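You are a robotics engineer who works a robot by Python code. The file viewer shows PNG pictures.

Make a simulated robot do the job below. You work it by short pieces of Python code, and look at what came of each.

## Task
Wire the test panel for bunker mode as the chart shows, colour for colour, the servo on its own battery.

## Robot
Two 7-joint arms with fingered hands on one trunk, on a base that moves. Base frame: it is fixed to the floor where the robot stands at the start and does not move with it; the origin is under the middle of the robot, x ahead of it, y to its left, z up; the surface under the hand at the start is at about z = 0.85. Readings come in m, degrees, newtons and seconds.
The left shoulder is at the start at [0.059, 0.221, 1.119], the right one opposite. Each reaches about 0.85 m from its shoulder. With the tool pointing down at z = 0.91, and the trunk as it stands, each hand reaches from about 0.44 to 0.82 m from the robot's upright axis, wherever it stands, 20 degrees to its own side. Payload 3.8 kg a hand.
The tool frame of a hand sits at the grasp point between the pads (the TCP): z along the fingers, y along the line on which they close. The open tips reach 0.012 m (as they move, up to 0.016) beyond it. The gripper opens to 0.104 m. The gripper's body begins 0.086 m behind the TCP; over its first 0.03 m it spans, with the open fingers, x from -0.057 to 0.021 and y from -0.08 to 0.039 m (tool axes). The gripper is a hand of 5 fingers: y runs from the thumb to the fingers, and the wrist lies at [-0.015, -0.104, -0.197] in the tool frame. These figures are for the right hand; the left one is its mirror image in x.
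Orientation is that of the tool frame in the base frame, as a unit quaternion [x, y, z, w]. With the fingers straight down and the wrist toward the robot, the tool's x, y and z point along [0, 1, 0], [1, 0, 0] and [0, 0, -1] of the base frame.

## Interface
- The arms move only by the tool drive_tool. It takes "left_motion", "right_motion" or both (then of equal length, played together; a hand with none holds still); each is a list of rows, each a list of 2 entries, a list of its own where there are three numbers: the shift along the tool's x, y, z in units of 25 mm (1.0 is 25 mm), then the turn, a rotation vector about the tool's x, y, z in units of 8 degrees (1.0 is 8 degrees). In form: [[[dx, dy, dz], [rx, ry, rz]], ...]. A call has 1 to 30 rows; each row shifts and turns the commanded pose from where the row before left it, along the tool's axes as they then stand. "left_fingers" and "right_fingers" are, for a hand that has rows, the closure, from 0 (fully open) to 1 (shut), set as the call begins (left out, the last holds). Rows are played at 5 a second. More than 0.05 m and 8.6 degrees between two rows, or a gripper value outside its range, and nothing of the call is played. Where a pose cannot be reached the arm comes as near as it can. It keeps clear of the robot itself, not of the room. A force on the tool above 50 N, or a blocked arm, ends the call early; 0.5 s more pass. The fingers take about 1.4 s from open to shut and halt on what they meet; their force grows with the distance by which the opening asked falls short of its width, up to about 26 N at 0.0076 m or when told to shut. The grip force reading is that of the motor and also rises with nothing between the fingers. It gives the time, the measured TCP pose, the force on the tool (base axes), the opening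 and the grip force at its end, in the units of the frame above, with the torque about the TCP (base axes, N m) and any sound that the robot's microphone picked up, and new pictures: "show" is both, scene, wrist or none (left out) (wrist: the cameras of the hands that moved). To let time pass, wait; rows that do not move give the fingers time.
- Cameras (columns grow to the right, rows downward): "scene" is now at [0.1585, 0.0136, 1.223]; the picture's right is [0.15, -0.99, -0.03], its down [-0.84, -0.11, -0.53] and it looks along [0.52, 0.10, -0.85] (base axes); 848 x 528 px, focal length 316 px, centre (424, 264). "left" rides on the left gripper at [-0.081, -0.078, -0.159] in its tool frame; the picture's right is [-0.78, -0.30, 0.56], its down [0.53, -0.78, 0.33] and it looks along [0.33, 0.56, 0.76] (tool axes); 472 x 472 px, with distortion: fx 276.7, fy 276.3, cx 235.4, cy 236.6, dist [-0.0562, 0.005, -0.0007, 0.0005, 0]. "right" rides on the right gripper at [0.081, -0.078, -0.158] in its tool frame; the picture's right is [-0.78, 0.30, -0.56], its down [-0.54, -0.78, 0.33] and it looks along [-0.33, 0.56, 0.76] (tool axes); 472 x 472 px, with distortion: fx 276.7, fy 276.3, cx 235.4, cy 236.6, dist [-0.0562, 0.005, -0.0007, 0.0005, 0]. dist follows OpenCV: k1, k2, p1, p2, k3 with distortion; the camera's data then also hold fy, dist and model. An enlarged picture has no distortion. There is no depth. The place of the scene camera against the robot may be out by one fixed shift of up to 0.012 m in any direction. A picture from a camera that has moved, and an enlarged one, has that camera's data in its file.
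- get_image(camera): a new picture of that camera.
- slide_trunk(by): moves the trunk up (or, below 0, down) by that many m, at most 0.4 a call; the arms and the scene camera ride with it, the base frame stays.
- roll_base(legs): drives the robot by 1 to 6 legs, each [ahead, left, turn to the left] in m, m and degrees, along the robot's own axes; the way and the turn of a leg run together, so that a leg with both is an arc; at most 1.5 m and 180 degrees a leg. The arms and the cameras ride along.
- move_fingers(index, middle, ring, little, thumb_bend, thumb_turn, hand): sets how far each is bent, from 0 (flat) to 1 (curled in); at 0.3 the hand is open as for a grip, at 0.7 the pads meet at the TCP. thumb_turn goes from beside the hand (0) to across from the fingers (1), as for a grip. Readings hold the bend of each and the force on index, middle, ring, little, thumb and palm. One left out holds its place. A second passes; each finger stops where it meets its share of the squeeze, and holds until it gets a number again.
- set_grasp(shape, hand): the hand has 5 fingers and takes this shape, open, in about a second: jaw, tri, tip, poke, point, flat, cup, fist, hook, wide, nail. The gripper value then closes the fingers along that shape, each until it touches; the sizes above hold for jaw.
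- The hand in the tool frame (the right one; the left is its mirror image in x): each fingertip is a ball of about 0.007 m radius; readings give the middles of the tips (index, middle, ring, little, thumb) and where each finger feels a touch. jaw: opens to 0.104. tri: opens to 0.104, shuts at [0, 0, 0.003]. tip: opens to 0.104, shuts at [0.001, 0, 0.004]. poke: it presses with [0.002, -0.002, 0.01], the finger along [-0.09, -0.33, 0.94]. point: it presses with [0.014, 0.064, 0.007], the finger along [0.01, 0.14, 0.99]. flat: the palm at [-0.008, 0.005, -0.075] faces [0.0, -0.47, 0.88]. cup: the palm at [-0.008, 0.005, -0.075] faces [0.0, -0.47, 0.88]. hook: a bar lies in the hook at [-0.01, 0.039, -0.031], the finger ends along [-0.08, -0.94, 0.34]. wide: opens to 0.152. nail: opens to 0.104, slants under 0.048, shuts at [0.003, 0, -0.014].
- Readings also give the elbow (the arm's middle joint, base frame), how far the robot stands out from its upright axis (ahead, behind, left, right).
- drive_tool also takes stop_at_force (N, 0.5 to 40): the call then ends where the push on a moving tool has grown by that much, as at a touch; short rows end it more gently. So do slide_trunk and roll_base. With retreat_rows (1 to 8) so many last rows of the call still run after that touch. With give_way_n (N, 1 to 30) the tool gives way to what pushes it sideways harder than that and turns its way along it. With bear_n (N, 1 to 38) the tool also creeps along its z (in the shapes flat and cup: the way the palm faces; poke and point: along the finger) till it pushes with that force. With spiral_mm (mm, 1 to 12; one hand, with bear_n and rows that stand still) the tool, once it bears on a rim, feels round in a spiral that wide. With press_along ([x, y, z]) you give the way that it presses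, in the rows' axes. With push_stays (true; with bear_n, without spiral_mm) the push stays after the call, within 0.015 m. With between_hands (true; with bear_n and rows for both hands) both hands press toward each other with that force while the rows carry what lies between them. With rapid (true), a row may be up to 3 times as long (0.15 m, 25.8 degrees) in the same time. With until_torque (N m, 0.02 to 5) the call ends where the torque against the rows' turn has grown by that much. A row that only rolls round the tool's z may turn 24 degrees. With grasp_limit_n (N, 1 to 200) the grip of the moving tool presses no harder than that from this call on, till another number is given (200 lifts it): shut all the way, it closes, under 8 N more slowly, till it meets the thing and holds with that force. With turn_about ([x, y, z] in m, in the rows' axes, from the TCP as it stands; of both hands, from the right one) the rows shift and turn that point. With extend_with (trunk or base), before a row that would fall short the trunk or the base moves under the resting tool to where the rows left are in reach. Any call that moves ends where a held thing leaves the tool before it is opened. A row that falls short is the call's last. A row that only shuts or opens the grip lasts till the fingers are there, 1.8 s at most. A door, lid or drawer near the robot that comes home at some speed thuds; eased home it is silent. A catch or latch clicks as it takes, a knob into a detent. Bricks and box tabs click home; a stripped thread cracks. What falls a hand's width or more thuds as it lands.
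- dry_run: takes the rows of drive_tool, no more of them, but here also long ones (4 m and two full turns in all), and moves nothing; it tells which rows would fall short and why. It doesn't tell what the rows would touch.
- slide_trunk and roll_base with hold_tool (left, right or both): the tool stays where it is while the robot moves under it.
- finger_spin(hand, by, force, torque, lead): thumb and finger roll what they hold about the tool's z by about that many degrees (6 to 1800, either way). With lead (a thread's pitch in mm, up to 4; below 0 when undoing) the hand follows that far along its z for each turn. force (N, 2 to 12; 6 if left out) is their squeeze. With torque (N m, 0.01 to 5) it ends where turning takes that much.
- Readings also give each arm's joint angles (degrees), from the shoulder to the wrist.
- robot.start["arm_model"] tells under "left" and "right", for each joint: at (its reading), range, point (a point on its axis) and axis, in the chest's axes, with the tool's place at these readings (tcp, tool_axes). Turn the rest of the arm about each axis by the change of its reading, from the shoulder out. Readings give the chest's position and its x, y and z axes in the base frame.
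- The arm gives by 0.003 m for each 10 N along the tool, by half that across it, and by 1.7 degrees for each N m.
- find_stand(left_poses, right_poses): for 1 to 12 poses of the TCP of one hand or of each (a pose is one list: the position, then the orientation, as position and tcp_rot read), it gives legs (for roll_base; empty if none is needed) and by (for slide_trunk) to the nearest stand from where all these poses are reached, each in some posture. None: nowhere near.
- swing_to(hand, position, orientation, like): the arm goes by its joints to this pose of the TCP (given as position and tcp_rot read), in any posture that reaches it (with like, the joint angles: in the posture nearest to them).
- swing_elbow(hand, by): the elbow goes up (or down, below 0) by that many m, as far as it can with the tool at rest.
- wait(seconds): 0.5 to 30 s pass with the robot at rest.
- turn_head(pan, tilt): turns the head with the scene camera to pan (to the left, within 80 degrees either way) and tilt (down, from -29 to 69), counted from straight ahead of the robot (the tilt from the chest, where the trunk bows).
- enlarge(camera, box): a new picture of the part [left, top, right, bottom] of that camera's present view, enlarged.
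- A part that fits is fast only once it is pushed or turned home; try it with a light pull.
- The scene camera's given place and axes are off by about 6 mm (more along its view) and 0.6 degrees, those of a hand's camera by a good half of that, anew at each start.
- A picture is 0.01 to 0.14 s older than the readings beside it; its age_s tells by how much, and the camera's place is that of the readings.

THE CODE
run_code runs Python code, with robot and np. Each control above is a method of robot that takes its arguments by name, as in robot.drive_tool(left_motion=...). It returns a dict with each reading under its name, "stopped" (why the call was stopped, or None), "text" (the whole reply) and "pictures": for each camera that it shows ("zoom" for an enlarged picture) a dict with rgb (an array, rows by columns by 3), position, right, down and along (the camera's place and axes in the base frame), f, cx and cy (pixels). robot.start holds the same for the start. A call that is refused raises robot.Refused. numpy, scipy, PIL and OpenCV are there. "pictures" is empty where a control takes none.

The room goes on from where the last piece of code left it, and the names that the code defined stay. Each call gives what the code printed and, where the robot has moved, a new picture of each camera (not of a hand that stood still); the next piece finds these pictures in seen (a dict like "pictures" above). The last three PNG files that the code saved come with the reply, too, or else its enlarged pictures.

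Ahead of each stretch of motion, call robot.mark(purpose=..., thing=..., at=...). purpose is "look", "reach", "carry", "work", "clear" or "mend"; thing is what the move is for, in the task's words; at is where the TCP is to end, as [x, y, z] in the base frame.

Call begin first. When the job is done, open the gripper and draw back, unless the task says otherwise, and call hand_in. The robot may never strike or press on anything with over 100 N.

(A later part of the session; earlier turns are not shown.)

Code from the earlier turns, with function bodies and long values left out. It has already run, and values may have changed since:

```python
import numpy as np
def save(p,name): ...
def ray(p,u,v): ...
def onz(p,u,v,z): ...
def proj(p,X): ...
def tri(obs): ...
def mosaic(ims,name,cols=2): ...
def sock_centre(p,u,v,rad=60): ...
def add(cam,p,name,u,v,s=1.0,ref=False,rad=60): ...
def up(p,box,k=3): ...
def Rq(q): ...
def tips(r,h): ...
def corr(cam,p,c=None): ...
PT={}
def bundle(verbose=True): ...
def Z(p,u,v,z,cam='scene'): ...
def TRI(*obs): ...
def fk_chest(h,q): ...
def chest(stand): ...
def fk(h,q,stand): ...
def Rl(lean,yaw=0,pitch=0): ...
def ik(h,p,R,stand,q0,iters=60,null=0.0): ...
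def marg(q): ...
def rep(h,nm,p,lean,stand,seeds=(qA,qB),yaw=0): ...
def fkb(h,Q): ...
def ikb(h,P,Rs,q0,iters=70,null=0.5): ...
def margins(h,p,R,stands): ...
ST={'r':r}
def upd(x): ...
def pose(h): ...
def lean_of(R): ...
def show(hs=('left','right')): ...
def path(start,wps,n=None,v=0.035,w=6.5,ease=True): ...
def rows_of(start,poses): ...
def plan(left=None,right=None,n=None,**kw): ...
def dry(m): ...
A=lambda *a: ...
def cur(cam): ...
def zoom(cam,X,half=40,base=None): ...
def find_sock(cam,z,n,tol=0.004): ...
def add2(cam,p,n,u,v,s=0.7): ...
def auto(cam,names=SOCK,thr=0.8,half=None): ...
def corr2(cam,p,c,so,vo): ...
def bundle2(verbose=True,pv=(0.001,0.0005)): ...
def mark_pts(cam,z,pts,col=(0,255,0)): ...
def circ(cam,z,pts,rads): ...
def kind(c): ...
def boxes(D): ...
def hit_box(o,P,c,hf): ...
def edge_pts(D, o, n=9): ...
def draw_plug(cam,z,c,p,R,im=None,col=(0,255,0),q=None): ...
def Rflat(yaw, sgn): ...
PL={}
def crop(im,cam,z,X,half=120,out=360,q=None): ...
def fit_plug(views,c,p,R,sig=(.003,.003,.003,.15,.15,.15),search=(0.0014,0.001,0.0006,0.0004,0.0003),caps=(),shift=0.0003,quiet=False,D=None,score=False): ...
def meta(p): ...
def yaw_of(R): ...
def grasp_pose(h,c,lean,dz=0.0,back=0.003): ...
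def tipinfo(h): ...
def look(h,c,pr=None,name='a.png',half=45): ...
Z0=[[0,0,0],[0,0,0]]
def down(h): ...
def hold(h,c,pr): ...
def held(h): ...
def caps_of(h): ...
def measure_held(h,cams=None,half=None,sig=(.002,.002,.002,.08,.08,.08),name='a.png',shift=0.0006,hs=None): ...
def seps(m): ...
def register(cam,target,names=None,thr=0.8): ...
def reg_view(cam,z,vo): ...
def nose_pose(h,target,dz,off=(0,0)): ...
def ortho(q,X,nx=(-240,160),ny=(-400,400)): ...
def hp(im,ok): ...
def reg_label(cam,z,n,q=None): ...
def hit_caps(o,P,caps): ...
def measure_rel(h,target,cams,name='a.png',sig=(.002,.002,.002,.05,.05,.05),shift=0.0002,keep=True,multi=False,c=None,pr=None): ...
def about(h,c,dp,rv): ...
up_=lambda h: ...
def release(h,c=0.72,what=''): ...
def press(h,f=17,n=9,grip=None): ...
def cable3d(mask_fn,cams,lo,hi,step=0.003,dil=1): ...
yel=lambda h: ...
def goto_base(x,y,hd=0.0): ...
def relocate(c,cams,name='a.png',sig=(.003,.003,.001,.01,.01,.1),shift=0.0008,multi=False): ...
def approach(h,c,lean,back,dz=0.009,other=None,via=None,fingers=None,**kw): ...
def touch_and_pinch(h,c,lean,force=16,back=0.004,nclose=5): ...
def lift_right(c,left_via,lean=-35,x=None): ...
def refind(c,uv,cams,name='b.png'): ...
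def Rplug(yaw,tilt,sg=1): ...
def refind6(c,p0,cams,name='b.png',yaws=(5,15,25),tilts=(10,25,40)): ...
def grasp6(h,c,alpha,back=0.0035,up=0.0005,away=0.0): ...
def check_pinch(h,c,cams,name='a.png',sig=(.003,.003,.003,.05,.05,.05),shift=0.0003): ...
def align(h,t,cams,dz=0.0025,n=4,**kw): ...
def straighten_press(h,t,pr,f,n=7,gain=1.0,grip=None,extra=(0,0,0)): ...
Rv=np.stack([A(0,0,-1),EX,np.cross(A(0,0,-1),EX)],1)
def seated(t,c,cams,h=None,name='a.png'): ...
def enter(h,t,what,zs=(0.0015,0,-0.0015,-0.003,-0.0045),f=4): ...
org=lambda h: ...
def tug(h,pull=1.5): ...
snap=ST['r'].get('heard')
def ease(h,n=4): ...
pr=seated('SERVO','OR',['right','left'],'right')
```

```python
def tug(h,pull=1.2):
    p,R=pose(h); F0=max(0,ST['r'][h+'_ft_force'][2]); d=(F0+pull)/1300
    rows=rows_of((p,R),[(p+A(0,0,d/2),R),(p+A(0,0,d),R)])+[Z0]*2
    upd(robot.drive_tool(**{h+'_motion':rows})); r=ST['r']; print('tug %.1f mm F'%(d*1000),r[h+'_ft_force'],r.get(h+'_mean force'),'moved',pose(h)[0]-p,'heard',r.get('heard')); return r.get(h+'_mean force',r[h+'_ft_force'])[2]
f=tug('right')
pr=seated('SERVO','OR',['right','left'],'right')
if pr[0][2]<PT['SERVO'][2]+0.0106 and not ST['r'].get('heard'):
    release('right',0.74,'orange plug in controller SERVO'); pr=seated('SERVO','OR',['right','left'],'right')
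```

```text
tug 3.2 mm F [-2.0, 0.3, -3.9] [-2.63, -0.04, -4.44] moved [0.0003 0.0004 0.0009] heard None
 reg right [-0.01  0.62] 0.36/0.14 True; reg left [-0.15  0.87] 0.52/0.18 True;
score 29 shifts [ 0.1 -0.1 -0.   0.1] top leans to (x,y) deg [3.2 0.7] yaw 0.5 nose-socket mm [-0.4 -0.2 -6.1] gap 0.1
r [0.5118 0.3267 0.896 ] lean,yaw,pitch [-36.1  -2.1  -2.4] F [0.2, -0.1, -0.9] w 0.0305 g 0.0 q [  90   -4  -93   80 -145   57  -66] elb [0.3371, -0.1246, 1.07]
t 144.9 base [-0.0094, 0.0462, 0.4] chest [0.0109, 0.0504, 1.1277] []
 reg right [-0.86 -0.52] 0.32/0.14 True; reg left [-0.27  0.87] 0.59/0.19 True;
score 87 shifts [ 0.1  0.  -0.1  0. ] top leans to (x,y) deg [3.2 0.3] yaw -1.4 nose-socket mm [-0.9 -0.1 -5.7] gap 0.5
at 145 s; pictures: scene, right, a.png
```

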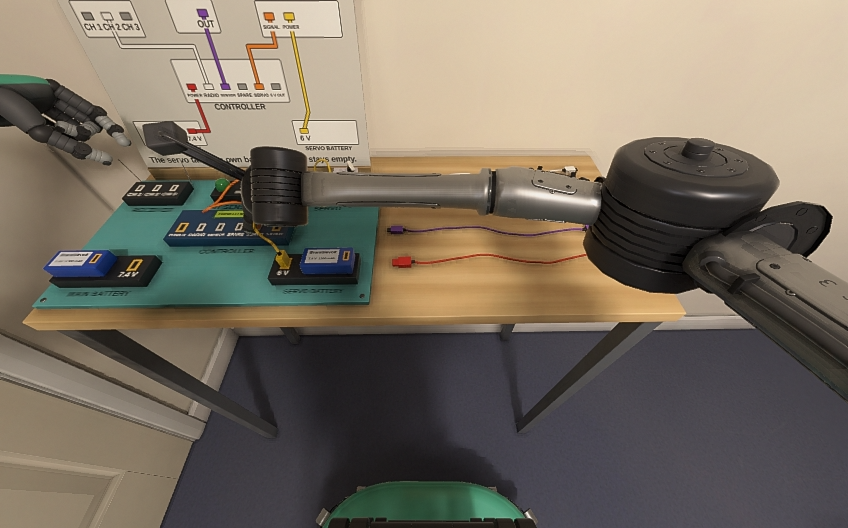

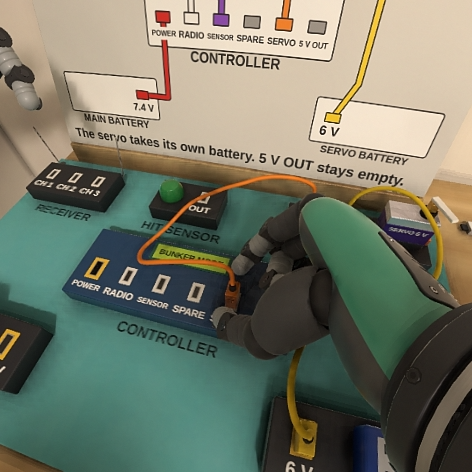

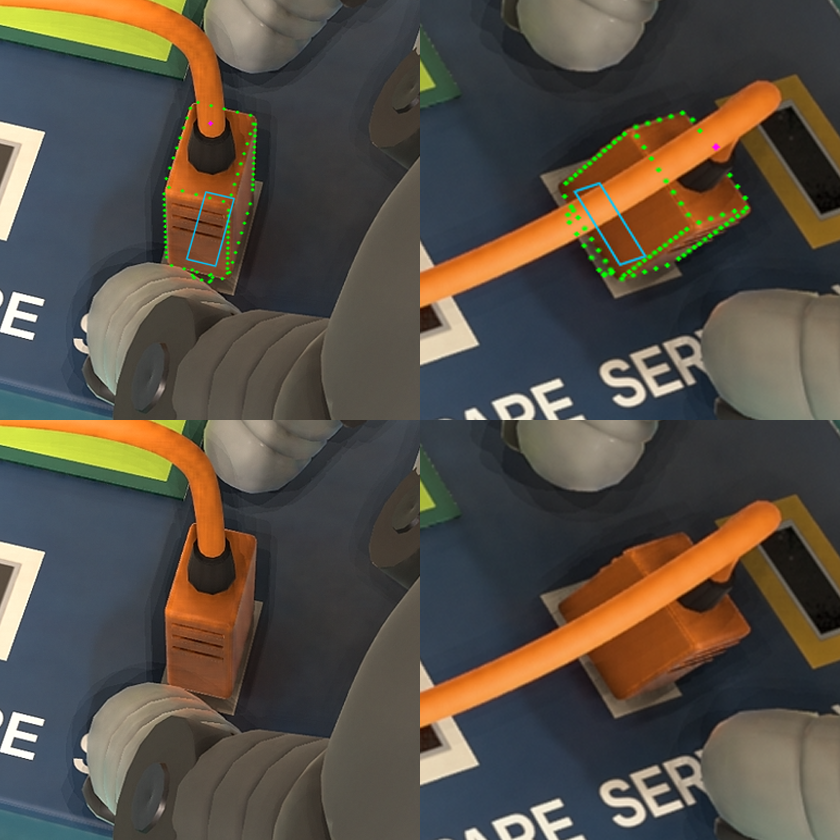

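```python
pl_,Rl_=pose('left'); pr_,Rr=pose('right')
PL['PR']=(PL['PR'][0]+A(-0.0005,0.0005,0.0013),PL['PR'][1]); PL['PL']=(PL['PL'][0]+A(-0.001,0.0004,0.0015),PL['PL'][1])
gR=grasp_pose('right','PR',50,0.055,0.005)
robot.mark(purpose='clear',thing='orange plug in controller SERVO',at=[0.51,0.30,1.03])
m=plan(right=[(pr_+A(0,-0.014,0.028),Rr),(A(0.512,0.32,0.98),Rl(-34,0)),(A(0.512,0.29,1.035),Rl(-28,0))],left=[(A(0.54,0.50,1.035),Rl(33,1))],v=0.02,n=9); d=dry(m)
if 'every row' in d['text']:
    upd(robot.drive_tool(**m)); show()
```

```text
9 rows: every row is in reach
left fingertips at the last pose, as now bent (base frame): [[0.561, 0.498, 1.031], [0.536, 0.532, 1.07], [0.532, 0.551, 1.067], [0.531, 0.565, 1.067], [0.518, 0.498, 1.032]]
right fingertips at the last pose, as now bent (base frame): [[0.533, 0.292, 1.032], [0.508, 0.261, 1.074], [0.505, 0.242, 1.073], [0.504, 0.229, 1.074], [0.49, 0.292, 1.033]]
l [0.5403 0.4999 1.0345] lean,yaw,pitch [33.1  0.9  0. ] F [-0.1, -0.8, -0.1] w 0.0275 g 0.1 q [ 58  75 -25  77 105 -74   7] elb [0.1311, 0.5531, 1.0852]
r [0.5119 0.2915 1.0356] lean,yaw,pitch [-28.   -0.2  -0.1] F [0.2, 0.2, 0.1] w 0.0306 g 0.1 q [ 110   -1  -87   82 -117   67  -81] elb [0.3381, -0.1339, 1.174]
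t 147.3 base [-0.0093, 0.0462, 0.4] chest [0.0108, 0.0506, 1.1281] []
at 147 s; pictures: scene, right, left
```

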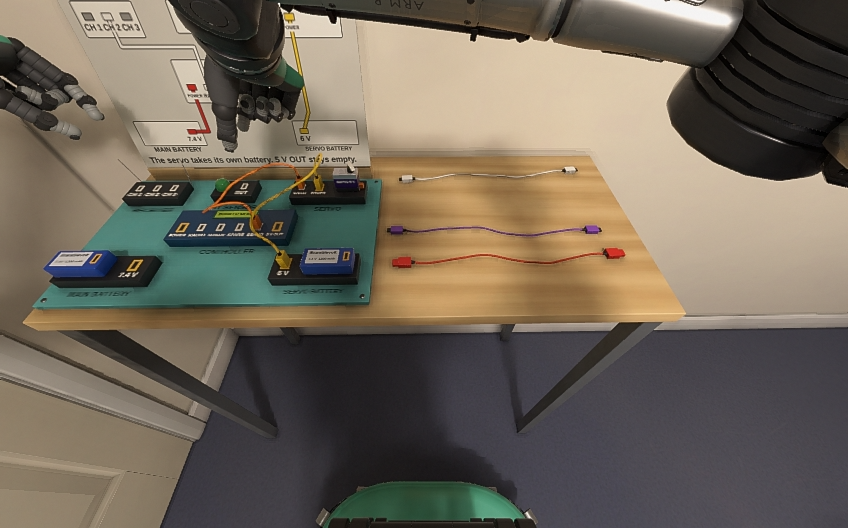

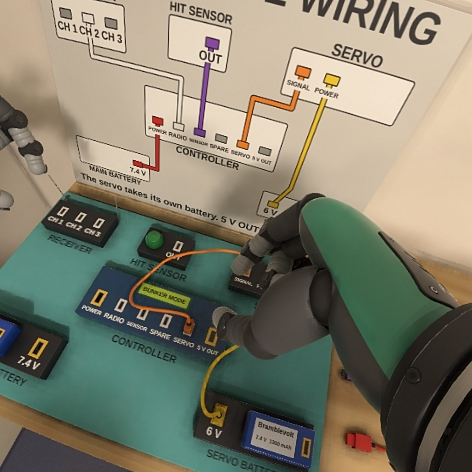

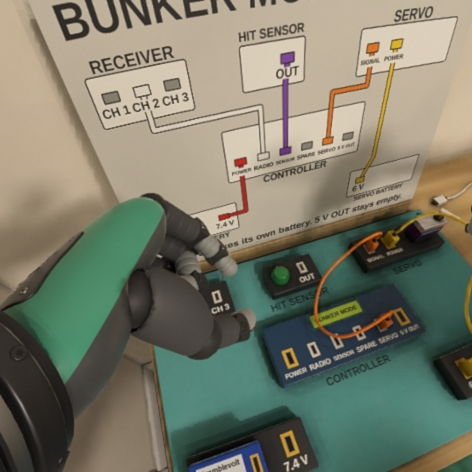

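```python
robot.mark(purpose='reach',thing='purple cable, right plug',at=gR[0].tolist())
m=plan(right=[(A(0.52,0.08,1.03),Rl(-5,0)),gR],left=[(A(0.535,0.40,1.05),Rl(22,1)),(A(0.51,0.16,1.02),Rl(-15,1))],n=18); d=dry(m)
if 'every row' in d['text']:
    upd(robot.drive_tool(**m)); show()
    relocate('PR',['right','scene'],multi=True); relocate('PL',['left','scene'],'b.png',multi=True)
```

```text
18 rows: every row is in reach
left fingertips at the last pose, as now bent (base frame): [[0.531, 0.161, 1.016], [0.506, 0.155, 1.067], [0.503, 0.17, 1.079], [0.502, 0.179, 1.089], [0.488, 0.16, 1.017]]
right fingertips at the last pose, as now bent (base frame): [[0.554, -0.215, 0.912], [0.528, -0.181, 0.952], [0.526, -0.186, 0.97], [0.525, -0.189, 0.982], [0.511, -0.215, 0.913]]
l [0.5101 0.1605 1.0193] lean,yaw,pitch [-15.4   0.9  -0.3] F [-0.5, 0.9, -0.5] w 0.0275 g 0.0 q [  93   34  -67  112   50 -109   58] elb [0.3049, 0.4149, 1.102]
r [ 0.5315 -0.2135  0.9139] lean,yaw,pitch [49.7  1.4  0.3] F [0.6, 0.3, 0.5] w 0.0306 g 0.1 q [ 118   41 -122  113 -137   95 -122] elb [0.2821, -0.3434, 1.1816]
t 151.3 base [-0.0094, 0.0463, 0.4] chest [0.011, 0.0502, 1.1275] []
PR score 131 moved [-0.4  1.   0.2] [ 0.5332 -0.218   0.856 ] yaw 1.1 shifts [ 0.  -0.1  0.3 -0.1]
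PL score 123 moved [0.8 1.  0.7] [0.5294 0.1115 0.8566] yaw 0.6 shifts [-1.8 -0.5  0.8  0.9]
at 151 s; pictures: scene, right, left, a.png, b.png
```

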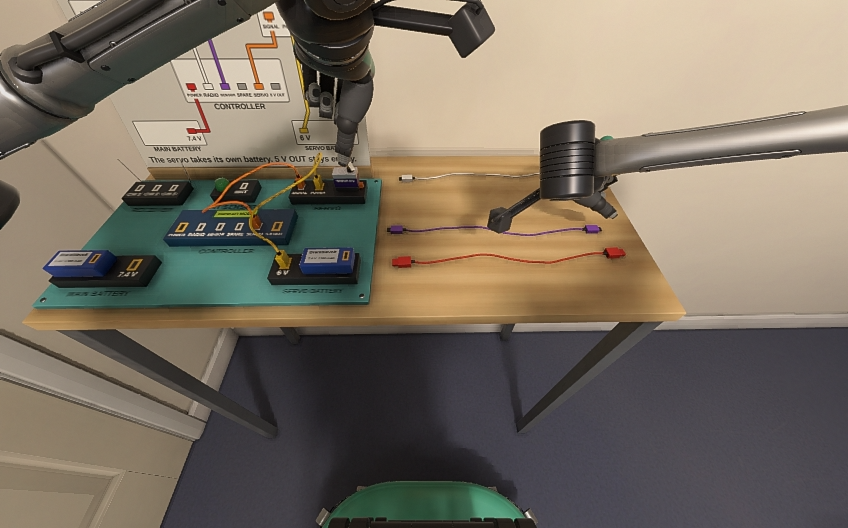

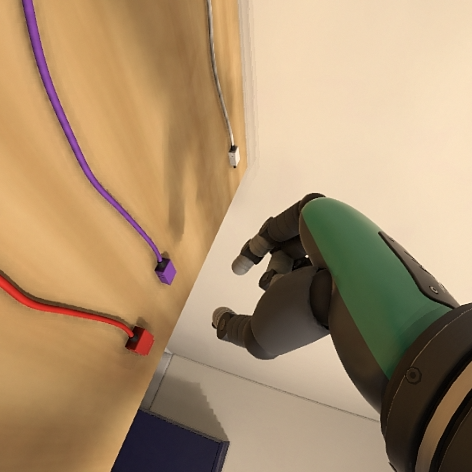

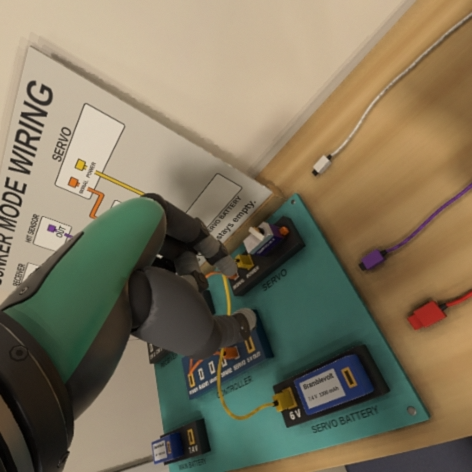

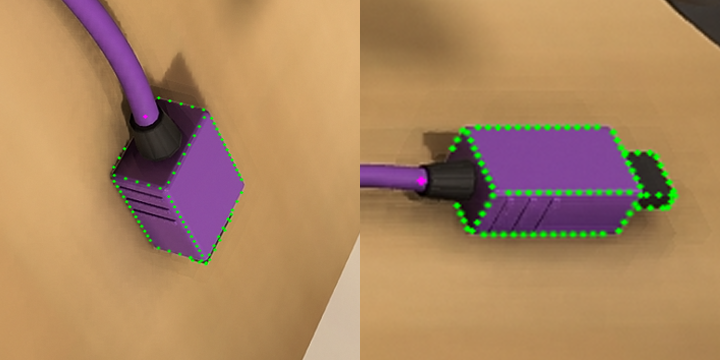

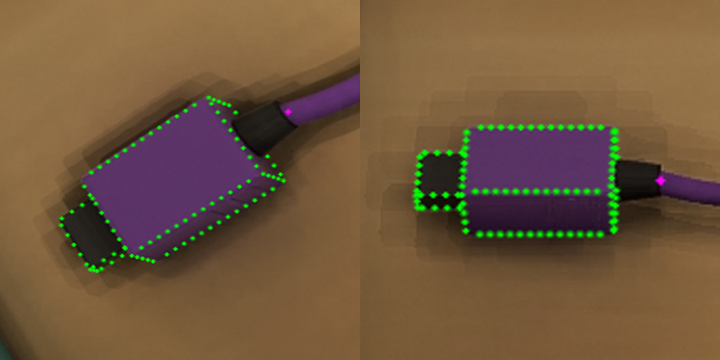

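```python
def touch_and_pinch(h,c,lean,force=6,back=0.004,nclose=6,bear=3):
    p,R=pose(h); rows=rows_of((p,R),[grasp_pose(h,c,lean,dz,back) for dz in (0.005,0.002,0.0005,-0.001,-0.0025)])
    upd(robot.drive_tool(**{h+'_motion':rows},stop_at_force=2.5)); e=pose(h)[0]-grasp_pose(h,c,lean,0,back)[0]; print('err',e); tipinfo(h)
    if e[2]>0.003: print('too high, not closing'); return False
    upd(robot.drive_tool(**{h+'_motion':[Z0]*nclose,h+'_fingers':1.0},grasp_limit_n=force,bear_n=bear,press_along=down(h))); show([h]); tipinfo(h)
    t=tips(ST['r'],h); mid=(t[0]+t[4])/2; p,R=PL[c]; p=p+R[:,1]*((mid-p)@R[:,1]); p[2]=mid[2]-0.0033; hold(h,c,(p,R)); return True
if approach('right','PR',56,0.005):
    if touch_and_pinch('right','PR',56,6,0.005): z=look('right','PR',held('right'),'b.png')
```

```text
r [ 0.5356 -0.2091  0.8701] lean,yaw,pitch [56.3  0.8 -0.2] F [-0.2, 0.6, 0.1] w 0.0306 g 0.1 q [ 112   34 -126  108 -142   98 -118] elb [0.3083, -0.3116, 1.1593]
t 152.8 base [-0.0094, 0.0462, 0.4] chest [0.011, 0.0502, 1.1275] []
err [0.003  0.001  0.0013]
STOPPED: stopped in row 5 (right hand): the force on the tool changed by as much as was asked; the commanded pose now lies on the row's line, as far along as the tool got
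err [-0.0008  0.0009 -0.0007]
right index [ 0.5434 -0.2107  0.8573] thumb [ 0.5205 -0.2097  0.8585] tool [0.0006, 0.0116, 0.0024] [0.0003, -0.0113, 0.0006] ff [6.5, 0.1, 0.0, 0.0, 5.7, 0.0] T [-0.03, -0.02, 0.01] [('right_touch', [[0.0016, 0.0079, 0.0038], None, None, None, [0.0, -0.0072, 0.0018]])]
r [ 0.5318 -0.209   0.8594] lean,yaw,pitch [56.2  1.  -0. ] F [0.4, 0.8, 2.3] w 0.0152 g 6.0 q [ 111   34 -127  108 -143   97 -117] elb [0.3066, -0.3102, 1.1537]
t 156.0 base [-0.0094, 0.0462, 0.4] chest [0.0108, 0.0504, 1.1275] []
right index [ 0.5423 -0.2106  0.8577] thumb [ 0.5198 -0.2113  0.858 ] tool [0.0004, 0.0105, 0.0024] [0.0, -0.012, 0.0025] ff [5.3, 0.1, 0.0, 0.1, 4.3, 0.0] T [-0.01, -0.03, -0.04] [('right_touch', [[0.0016, 0.0075, 0.0062], None, None, None, [0.0006, -0.0072, 0.002]])]
at 156 s; pictures: scene, right, a.png, b.png
```

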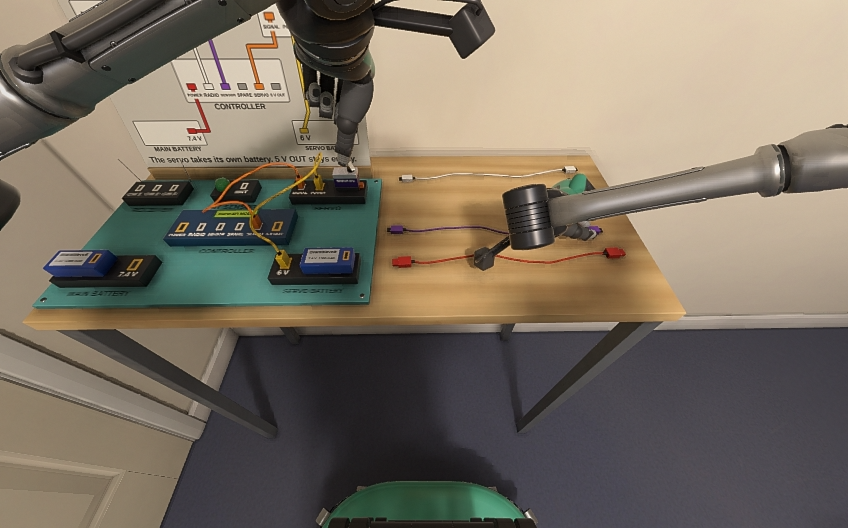

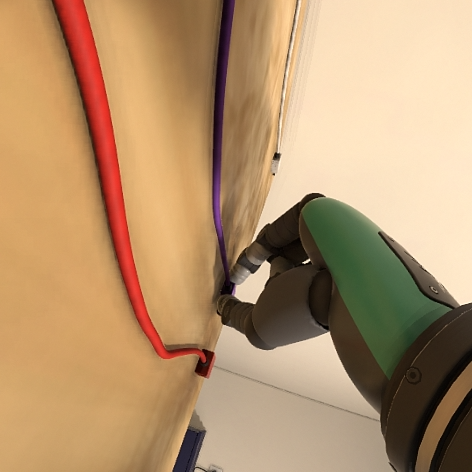

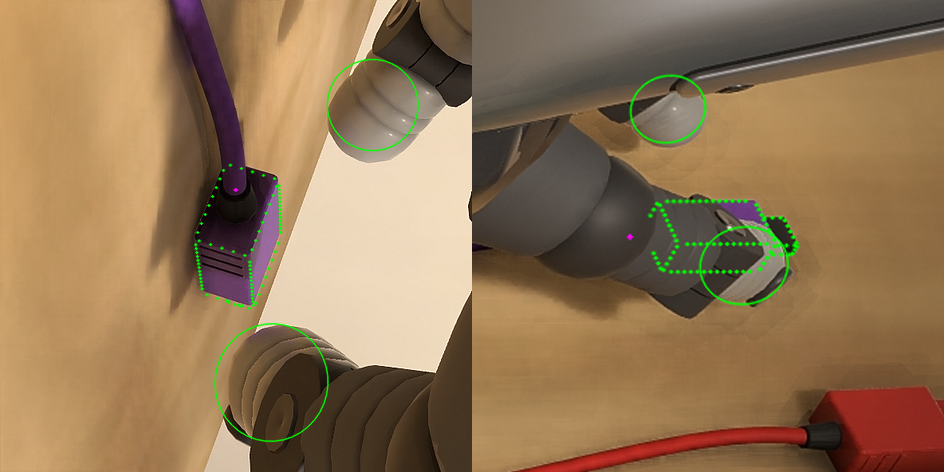

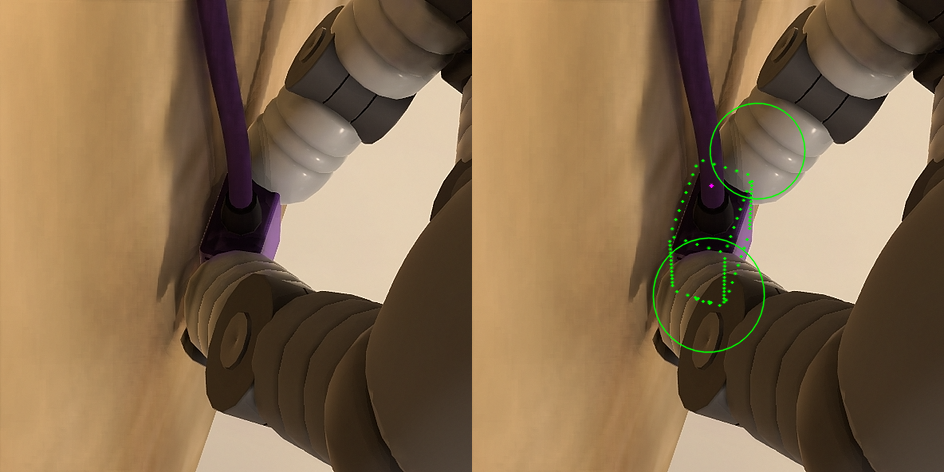

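```python
check_pinch('right','PR',['right','scene'],shift=0.0006)
```

```text
PR fit moved [-2.5 -1.3 -0.6] [0.3 0.1 1.8] shifts [-0.3  0.2 -0.  -0.2] cost 2/91 score 62
pinch in plug frame (along, across, up) mm [-8.4  0.7  2.4]
at 156 s; pictures: a.png
```

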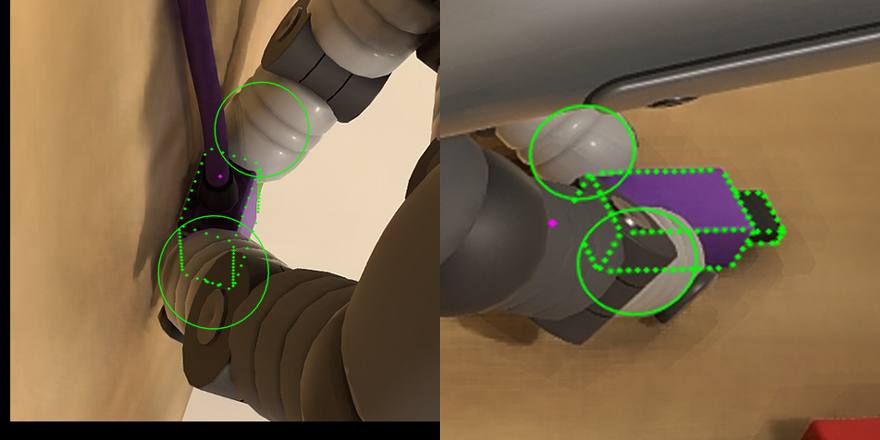

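```python
p,R=pose('right'); a=PL['PR'][1][:,0]
robot.mark(purpose='mend',thing='purple cable, right plug',at=(p+a*0.0035).tolist())
rows=rows_of((p,R),[(p+A(0,0,0.001),R),(p+A(0,0,0.002),R),(p+A(0,0,0.002)+a*0.0015,R),(p+A(0,0,0.002)+a*0.0035,R)])
upd(robot.drive_tool(right_motion=rows,right_fingers=0.77)); show(['right']); tipinfo('right')
check_pinch('right','PR',['right','scene'],shift=0.0006)
```

```text
r [ 0.5306 -0.2134  0.8602] lean,yaw,pitch [56.   0.9 -0. ] F [-0.1, 0.8, 0.1] w 0.0221 g 0.1 q [ 111   34 -127  108 -143   97 -117] elb [0.3041, -0.3148, 1.1556]
t 157.3 base [-0.0094, 0.0462, 0.4] chest [0.0111, 0.0502, 1.1275] []
right index [ 0.5498 -0.2168  0.8576] thumb [ 0.5115 -0.2159  0.86  ] tool [0.0001, 0.0191, 0.0045] [-0.0011, -0.0191, 0.0019] ff [0.1, 0.1, 0.0, 0.0, 0.0, 0.0] T [0.02, 0.0, -0.01] []
PR fit moved [-0.  -0.3 -0.3] [-0.3  0.6 -0.3] shifts [-0.3  0.1 -0.  -0.3] cost 3/160 score 100
pinch in plug frame (along, across, up) mm [-3.3  0.   3.7]
at 157 s; pictures: scene, right, a.png
```

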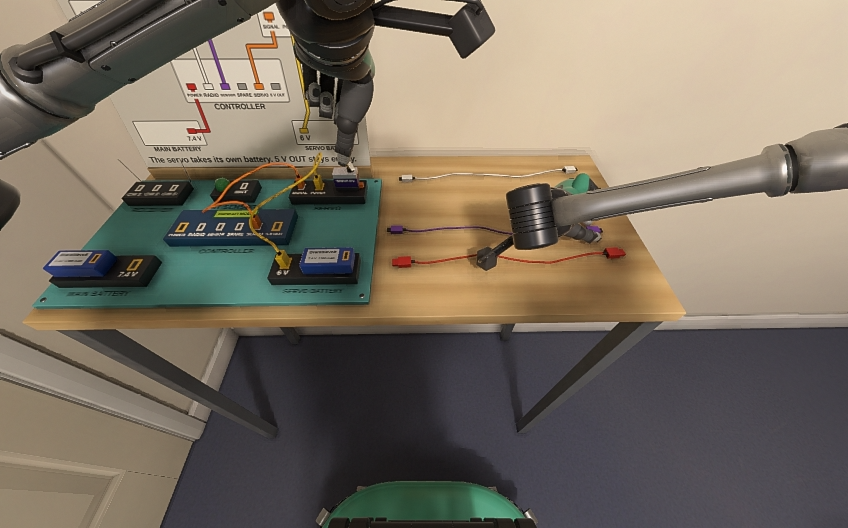

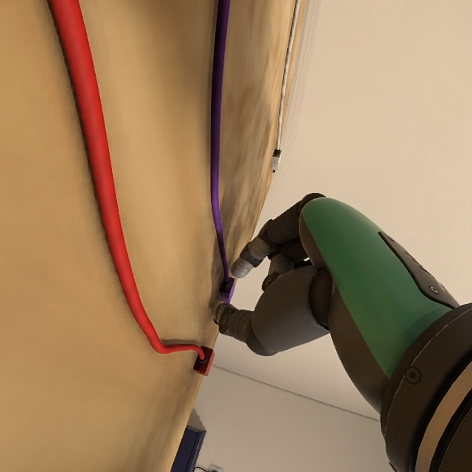

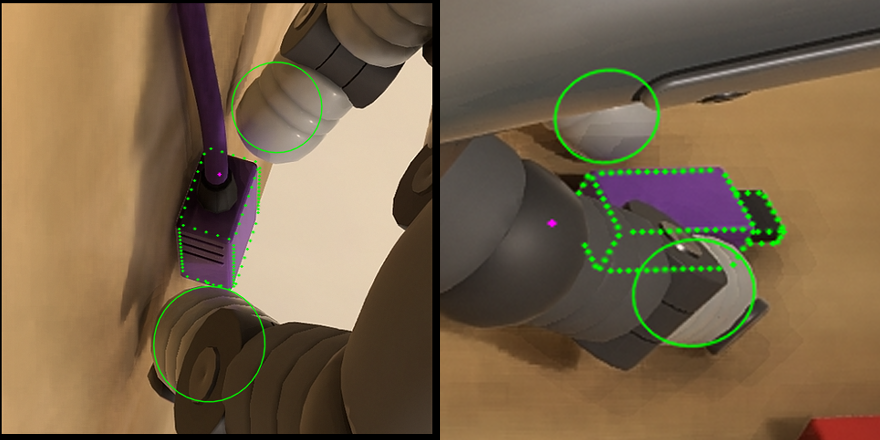

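```python
p,R=pose('right'); rows=rows_of((p,R),[(p+A(0,0.0003,-0.0015),R)])+[Z0]*5
upd(robot.drive_tool(right_motion=rows,right_fingers=1.0,grasp_limit_n=6,bear_n=3.5,press_along=down('right'))); show(['right']); tipinfo('right')
check_pinch('right','PR',['right','scene'],shift=0.0006); hold('right','PR',PL['PR'])
```

```text
r [ 0.5308 -0.2129  0.8598] lean,yaw,pitch [56.2  1.  -0.4] F [1.0, -0.6, 3.3] w 0.0067 g 6.3 q [ 111   34 -127  108 -143   97 -117] elb [0.3042, -0.3143, 1.1523]
t 159.0 base [-0.0094, 0.0462, 0.4] chest [0.0108, 0.0503, 1.1275] []
right index [ 0.5429 -0.2164  0.8559] thumb [ 0.5196 -0.2157  0.8576] tool [0.0012, 0.012, 0.0053] [0.0003, -0.0113, 0.0033] ff [9.3, 0.0, 0.1, 0.0, 5.9, 0.0] T [-0.05, -0.05, -0.01] [('right_touch', [[0.0022, 0.0107, 0.0073], None, None, None, [0.0004, -0.0053, 0.0025]])]
PR fit moved [0.9 1.1 0.6] [ 0.3  1.6 -3.5] shifts [ 0.2 -0.3  0.1  0.3] cost 2/100 score 60
pinch in plug frame (along, across, up) mm [-2.4 -0.4  1. ]
at 159 s; pictures: scene, right, a.png
```

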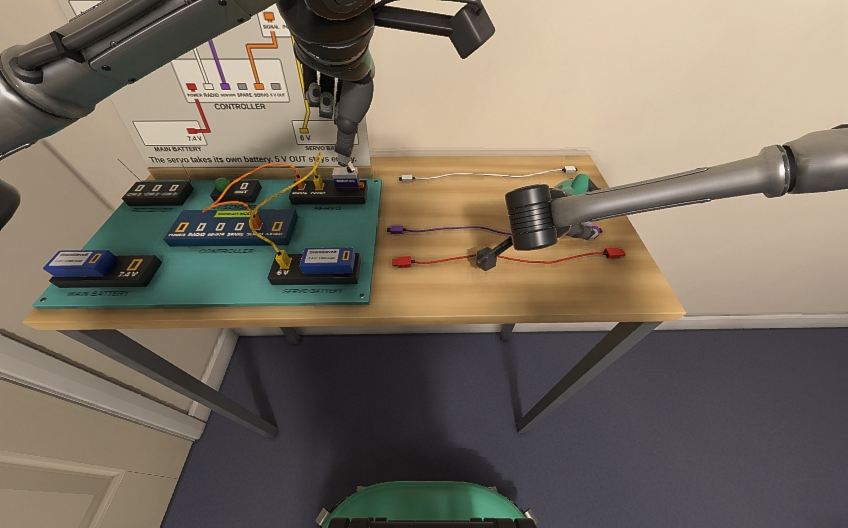

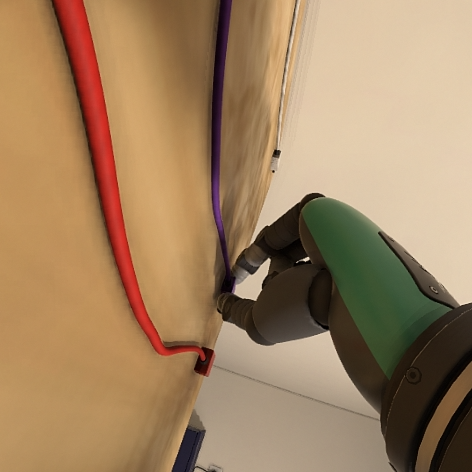

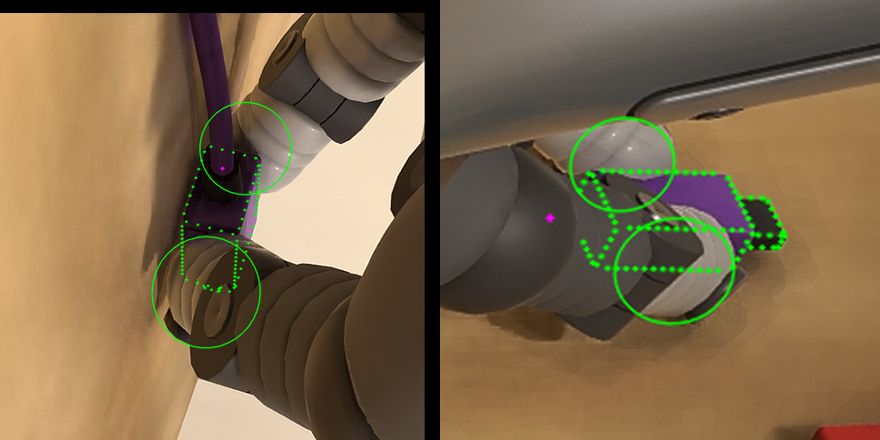

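```python
def lift_high(c,yl=0.0,what=''):
    p,R=pose('right'); pl=PL[c[0]+'L'][0]; d=p-pl; d[2]=0; d/=np.linalg.norm(d); y0=lean_of(R)[1]
    e=pl+d*0.231; e[2]=1.02; mid=pl+d*0.288; mid[2]=0.95
    robot.mark(purpose='carry',thing=what,at=e.tolist())
    m=plan(right=[(p+A(0,0.003,0.018),Rl(50,y0)),(mid,Rl(8,y0)),(e,Rl(-35,2))],left=[(pl+A(-0.015,0.03,0.092),Rl(-25,yl))]); dd=dry(m)
    if 'every row' in dd['text']:
        upd(robot.drive_tool(**m,left_fingers=0.68)); show(); tipinfo('right'); return True
if lift_high('PR',1,'purple cable, right plug'):
    vs=measure_held('right',sig=(.003,.003,.003,.15,.15,.15),name='b.png')
    s=zoom('scene',PL['PL'][0],44); l=zoom('left',PL['PL'][0],60); mosaic([s,l],'a.png')
```

```text
17 rows: every row is in reach
left fingertips at the last pose, as now bent (base frame): [[0.535, 0.143, 0.946], [0.51, 0.128, 0.995], [0.507, 0.14, 1.01], [0.506, 0.148, 1.021], [0.492, 0.142, 0.947]]
right fingertips at the last pose, as now bent (base frame): [[0.544, -0.116, 1.015], [0.531, -0.158, 1.059], [0.527, -0.176, 1.055], [0.528, -0.189, 1.053], [0.521, -0.119, 1.016]]
l [0.5132 0.1421 0.9485] lean,yaw,pitch [-24.9   1.1   0.2] F [0.2, -1.0, -0.3] w 0.0331 g 0.1 q [  95   28  -83  108   45 -107   63] elb [0.3183, 0.3836, 1.1056]
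r [ 0.5322 -0.121   1.0186] lean,yaw,pitch [-34.9   2.    0.6] F [-0.2, 1.0, -0.7] w 0.0048 g 2.9 q [ 113   73  -96  113  -85   46 -129] elb [0.1661, -0.4405, 1.1451]
t 162.7 base [-0.0094, 0.0462, 0.4] chest [0.011, 0.0502, 1.1275] []
right index [ 0.544  -0.1166  1.0148] thumb [ 0.5204 -0.1189  1.0148] tool [0.0012, 0.012, 0.0053] [-0.0002, -0.0117, 0.0046] ff [4.0, 0.0, 0.0, 0.1, 4.0, 0.0] T [0.0, 0.0, 0.0] [('right_touch', [[0.0001, 0.0063, 0.0043], None, None, None, [-0.0004, -0.0061, 0.0038]])]
PR fit moved [-0.5  1.7 -0.6] [-6.  -4.4 -1. ] shifts [-0.5 -0.7  0.5  0.5] cost 7/128 score 79
plug [ 0.5321 -0.1151  1.0125] axis [ 0.0325 -0.0805 -0.9962] wide [0.9976 0.0636 0.0274] nose [ 0.5327 -0.1164  0.9963] in tool [0.0014 0.0002 0.0084]
at 163 s; pictures: scene, right, left, b.png, a.png
```

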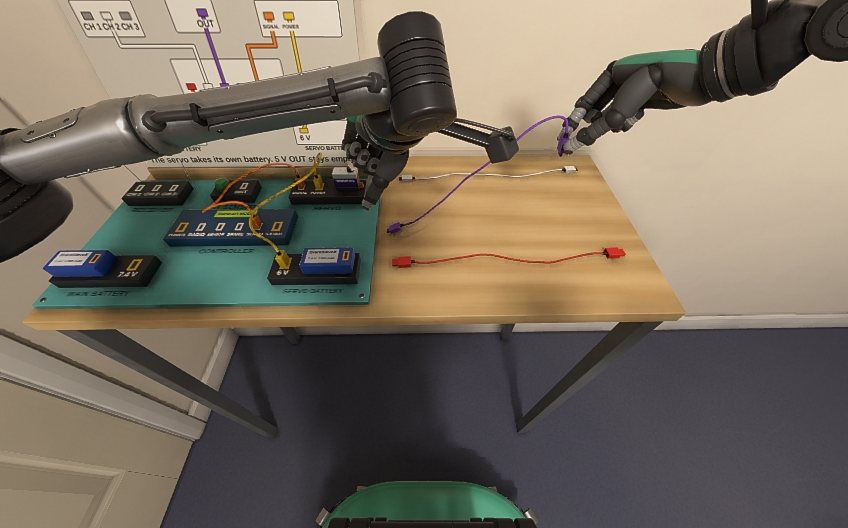

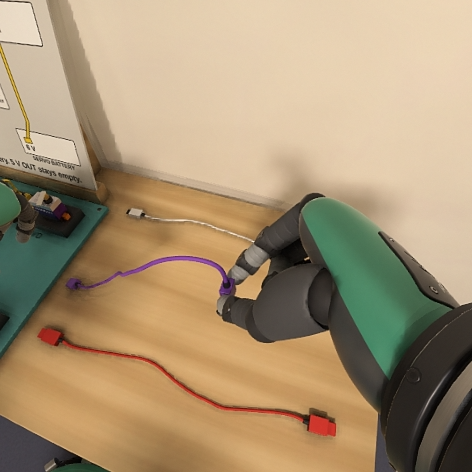

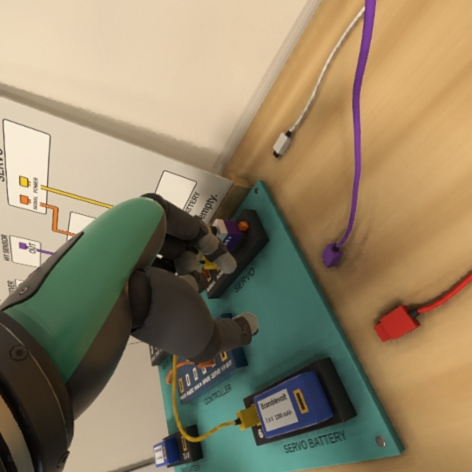

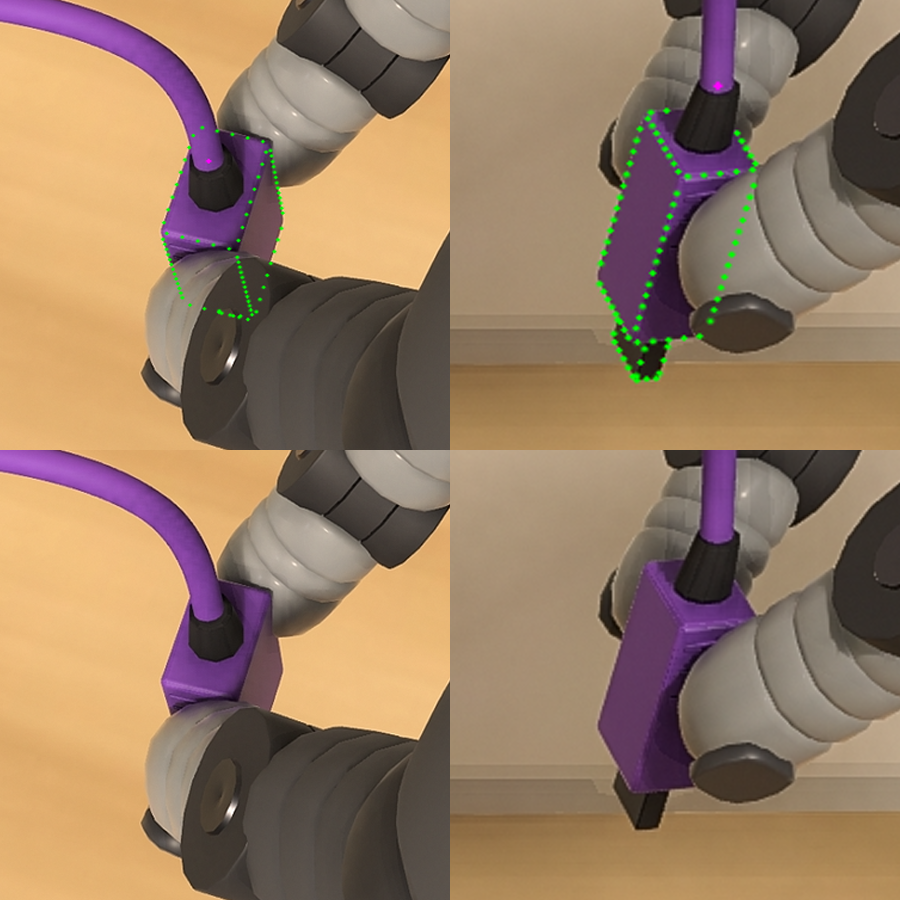

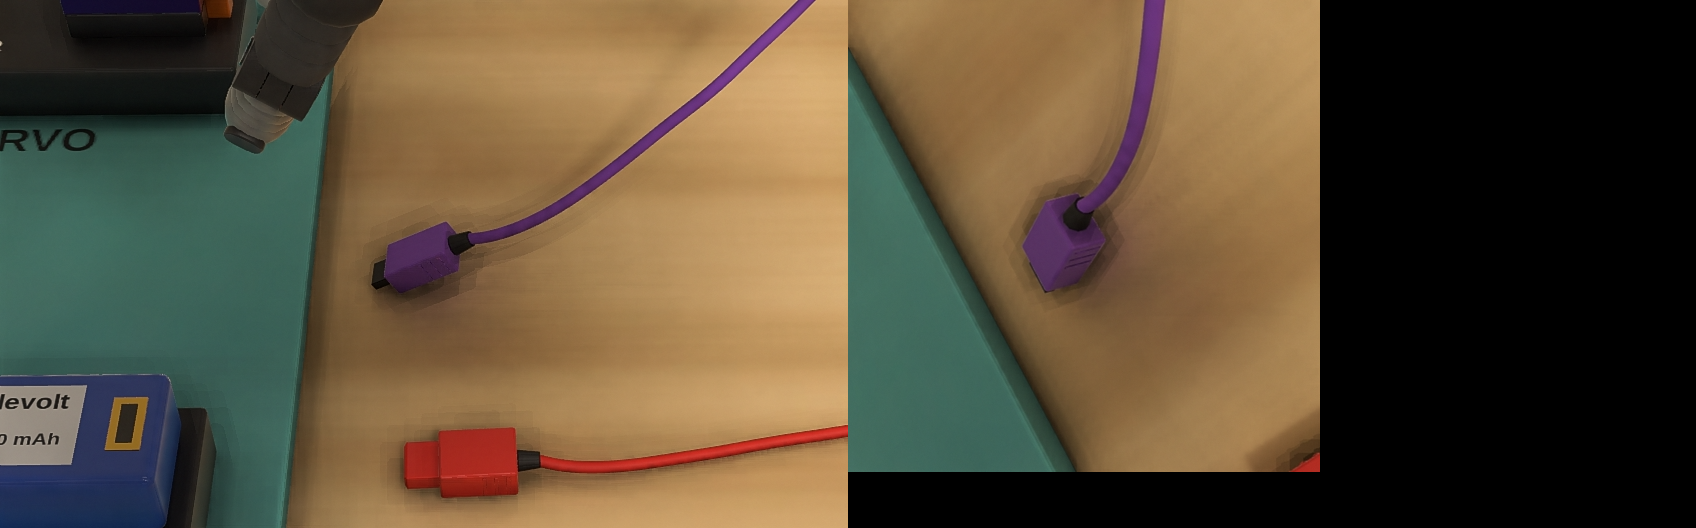

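```python
p0,e=TRI(('scene',s,422,257),('left',l,1063-848,243)); print(p0,e)
refind6('PL',p0,['left','scene','right'],yaws=(-6,2,10),tilts=(15,28))
g=grasp6('left','PL',57,away=0.007); print(lean_of(g[1]))
robot.mark(purpose='reach',thing='purple cable, left plug',at=grasp6('left','PL',57)[0].tolist())
m=plan(left=[(g[0]+A(0,0,0.025),g[1]),g],v=0.018); d=dry(m)
if 'every row' in d['text']:
    upd(robot.drive_tool(**m)); show(['left']); print('err',pose('left')[0]-g[0]); check_pinch('left','PL',['left','scene'])
```

```text
[0.5286 0.113  0.8613] [0.0007773533075093319, 0.0007773533075093388]
PL score 166 [0.5281 0.1129 0.8633] yaw -0.9 tilt 29.7 roll 0.2 shifts [-0.1 -0.5  0.7  1.7 -0.4 -1.7]
[-27.3  -1.    0.2]
7 rows: every row is in reach
left fingertips at the last pose, as now bent (base frame): [[0.553, 0.106, 0.872], [0.525, 0.09, 0.921], [0.522, 0.101, 0.936], [0.521, 0.109, 0.948], [0.504, 0.106, 0.873]]
l [0.53   0.104  0.8769] lean,yaw,pitch [-27.4  -1.1   0.2] F [-0.2, -0.1, -0.3] w 0.0333 g 0.1 q [  90   20  -90   98   38 -102   64] elb [0.3321, 0.3423, 1.0754]
t 164.5 base [-0.0094, 0.0462, 0.4] chest [0.011, 0.0502, 1.1303] []
err [ 0.0012 -0.0015  0.0019]
PL fit moved [ 0.5 -1.6 -3.4] [ 3.5 -0.9  0.5] shifts [-0.1 -0.2 -0.1  0.2] cost 6/150 score 88
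pinch in plug frame (along, across, up) mm [-11.3  -1.3  10.1]
at 165 s; pictures: scene, left, b.png, a.png
```

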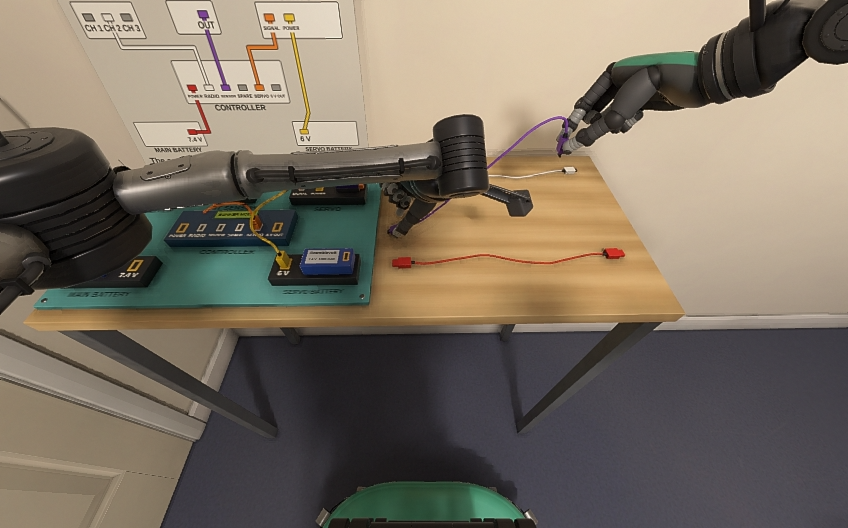

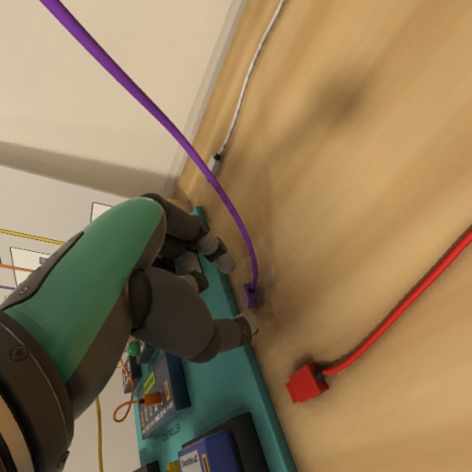

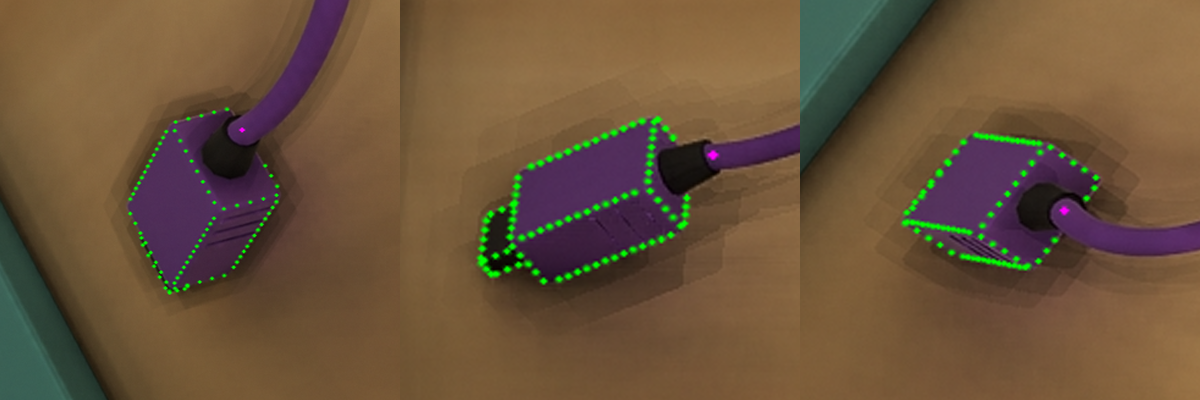

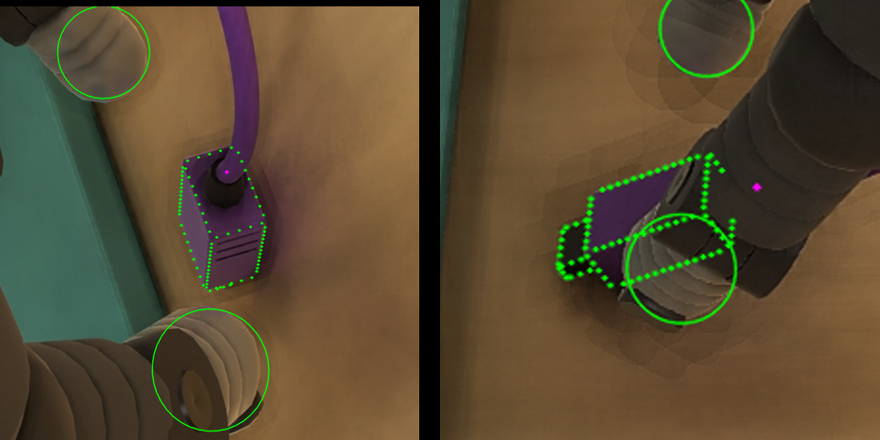

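```python
def slide_and_pinch(c,alpha=57,force=12):
    g=grasp6('left',c,alpha,back=0.0045,up=0.001)
    upd(robot.drive_tool(**plan(left=[g],n=3),stop_at_force=3)); print('err',pose('left')[0]-g[0]); tipinfo('left')
    check_pinch('left',c,['left','scene'],'b.png'); t=tips(ST['r'],'left'); e=PL[c][1].T@((t[0]+t[4])/2-PL[c][0])
    if -0.0062<e[0]<-0.002 and abs(e[2])<0.0025:
        upd(robot.drive_tool(left_motion=[Z0]*4,left_fingers=1.0,grasp_limit_n=force)); show(['left']); tipinfo('left')
        check_pinch('left',c,['left','scene'],sig=(.003,.003,.003,.1,.1,.1)); hold('left',c,PL[c]); return True
slide_and_pinch('PL')
```

```text
err [-0.0003  0.0007 -0.001 ]
left index [0.5532 0.1086 0.8625] thumb [0.5041 0.109  0.8621] tool [0.0002, 0.0242, 0.0035] [0.0001, -0.025, 0.0033] ff [0.1, 0.0, 0.0, 0.0, 0.0, 0.0] T [-0.02, 0.01, 0.0] []
PL fit moved [ 1.4  0.2 -1. ] [-2.1  1.6 -1.4] shifts [-0.2 -0.3 -0.1  0.3] cost 10/182 score 89
pinch in plug frame (along, across, up) mm [-4.1  1.2  1.5]
l [0.5293 0.1072 0.8654] lean,yaw,pitch [-30.9  -0.6  -0.6] F [0.0, 0.3, -0.2] w 0.0094 g 11.9 q [  90   18  -93   97   36 -103   65] elb [0.3345, 0.333, 1.0728]
t 168.1 base [-0.0094, 0.0462, 0.4] chest [0.0109, 0.0502, 1.1303] []
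left index [0.5415 0.1079 0.8612] thumb [0.5188 0.1087 0.8633] tool [-0.0015, 0.0121, 0.0041] [0.0002, -0.0105, 0.0024] ff [11.2, 0.1, 0.0, 0.1, 11.2, 0.1] T [-0.01, 0.03, 0.01] [('left_touch', [[-0.0008, 0.0083, 0.0046], None, None, None, [0.0, -0.0055, 0.0024]])]
PL fit moved [ 1.6 -0.6 -0.4] [-0.   1.  -0.2] shifts [-0.1 -0.1 -0.   0.1] cost 2/90 score 53
pinch in plug frame (along, across, up) mm [-4.2  1.4  1.9]
at 168 s; pictures: scene, left, b.png, a.png
```

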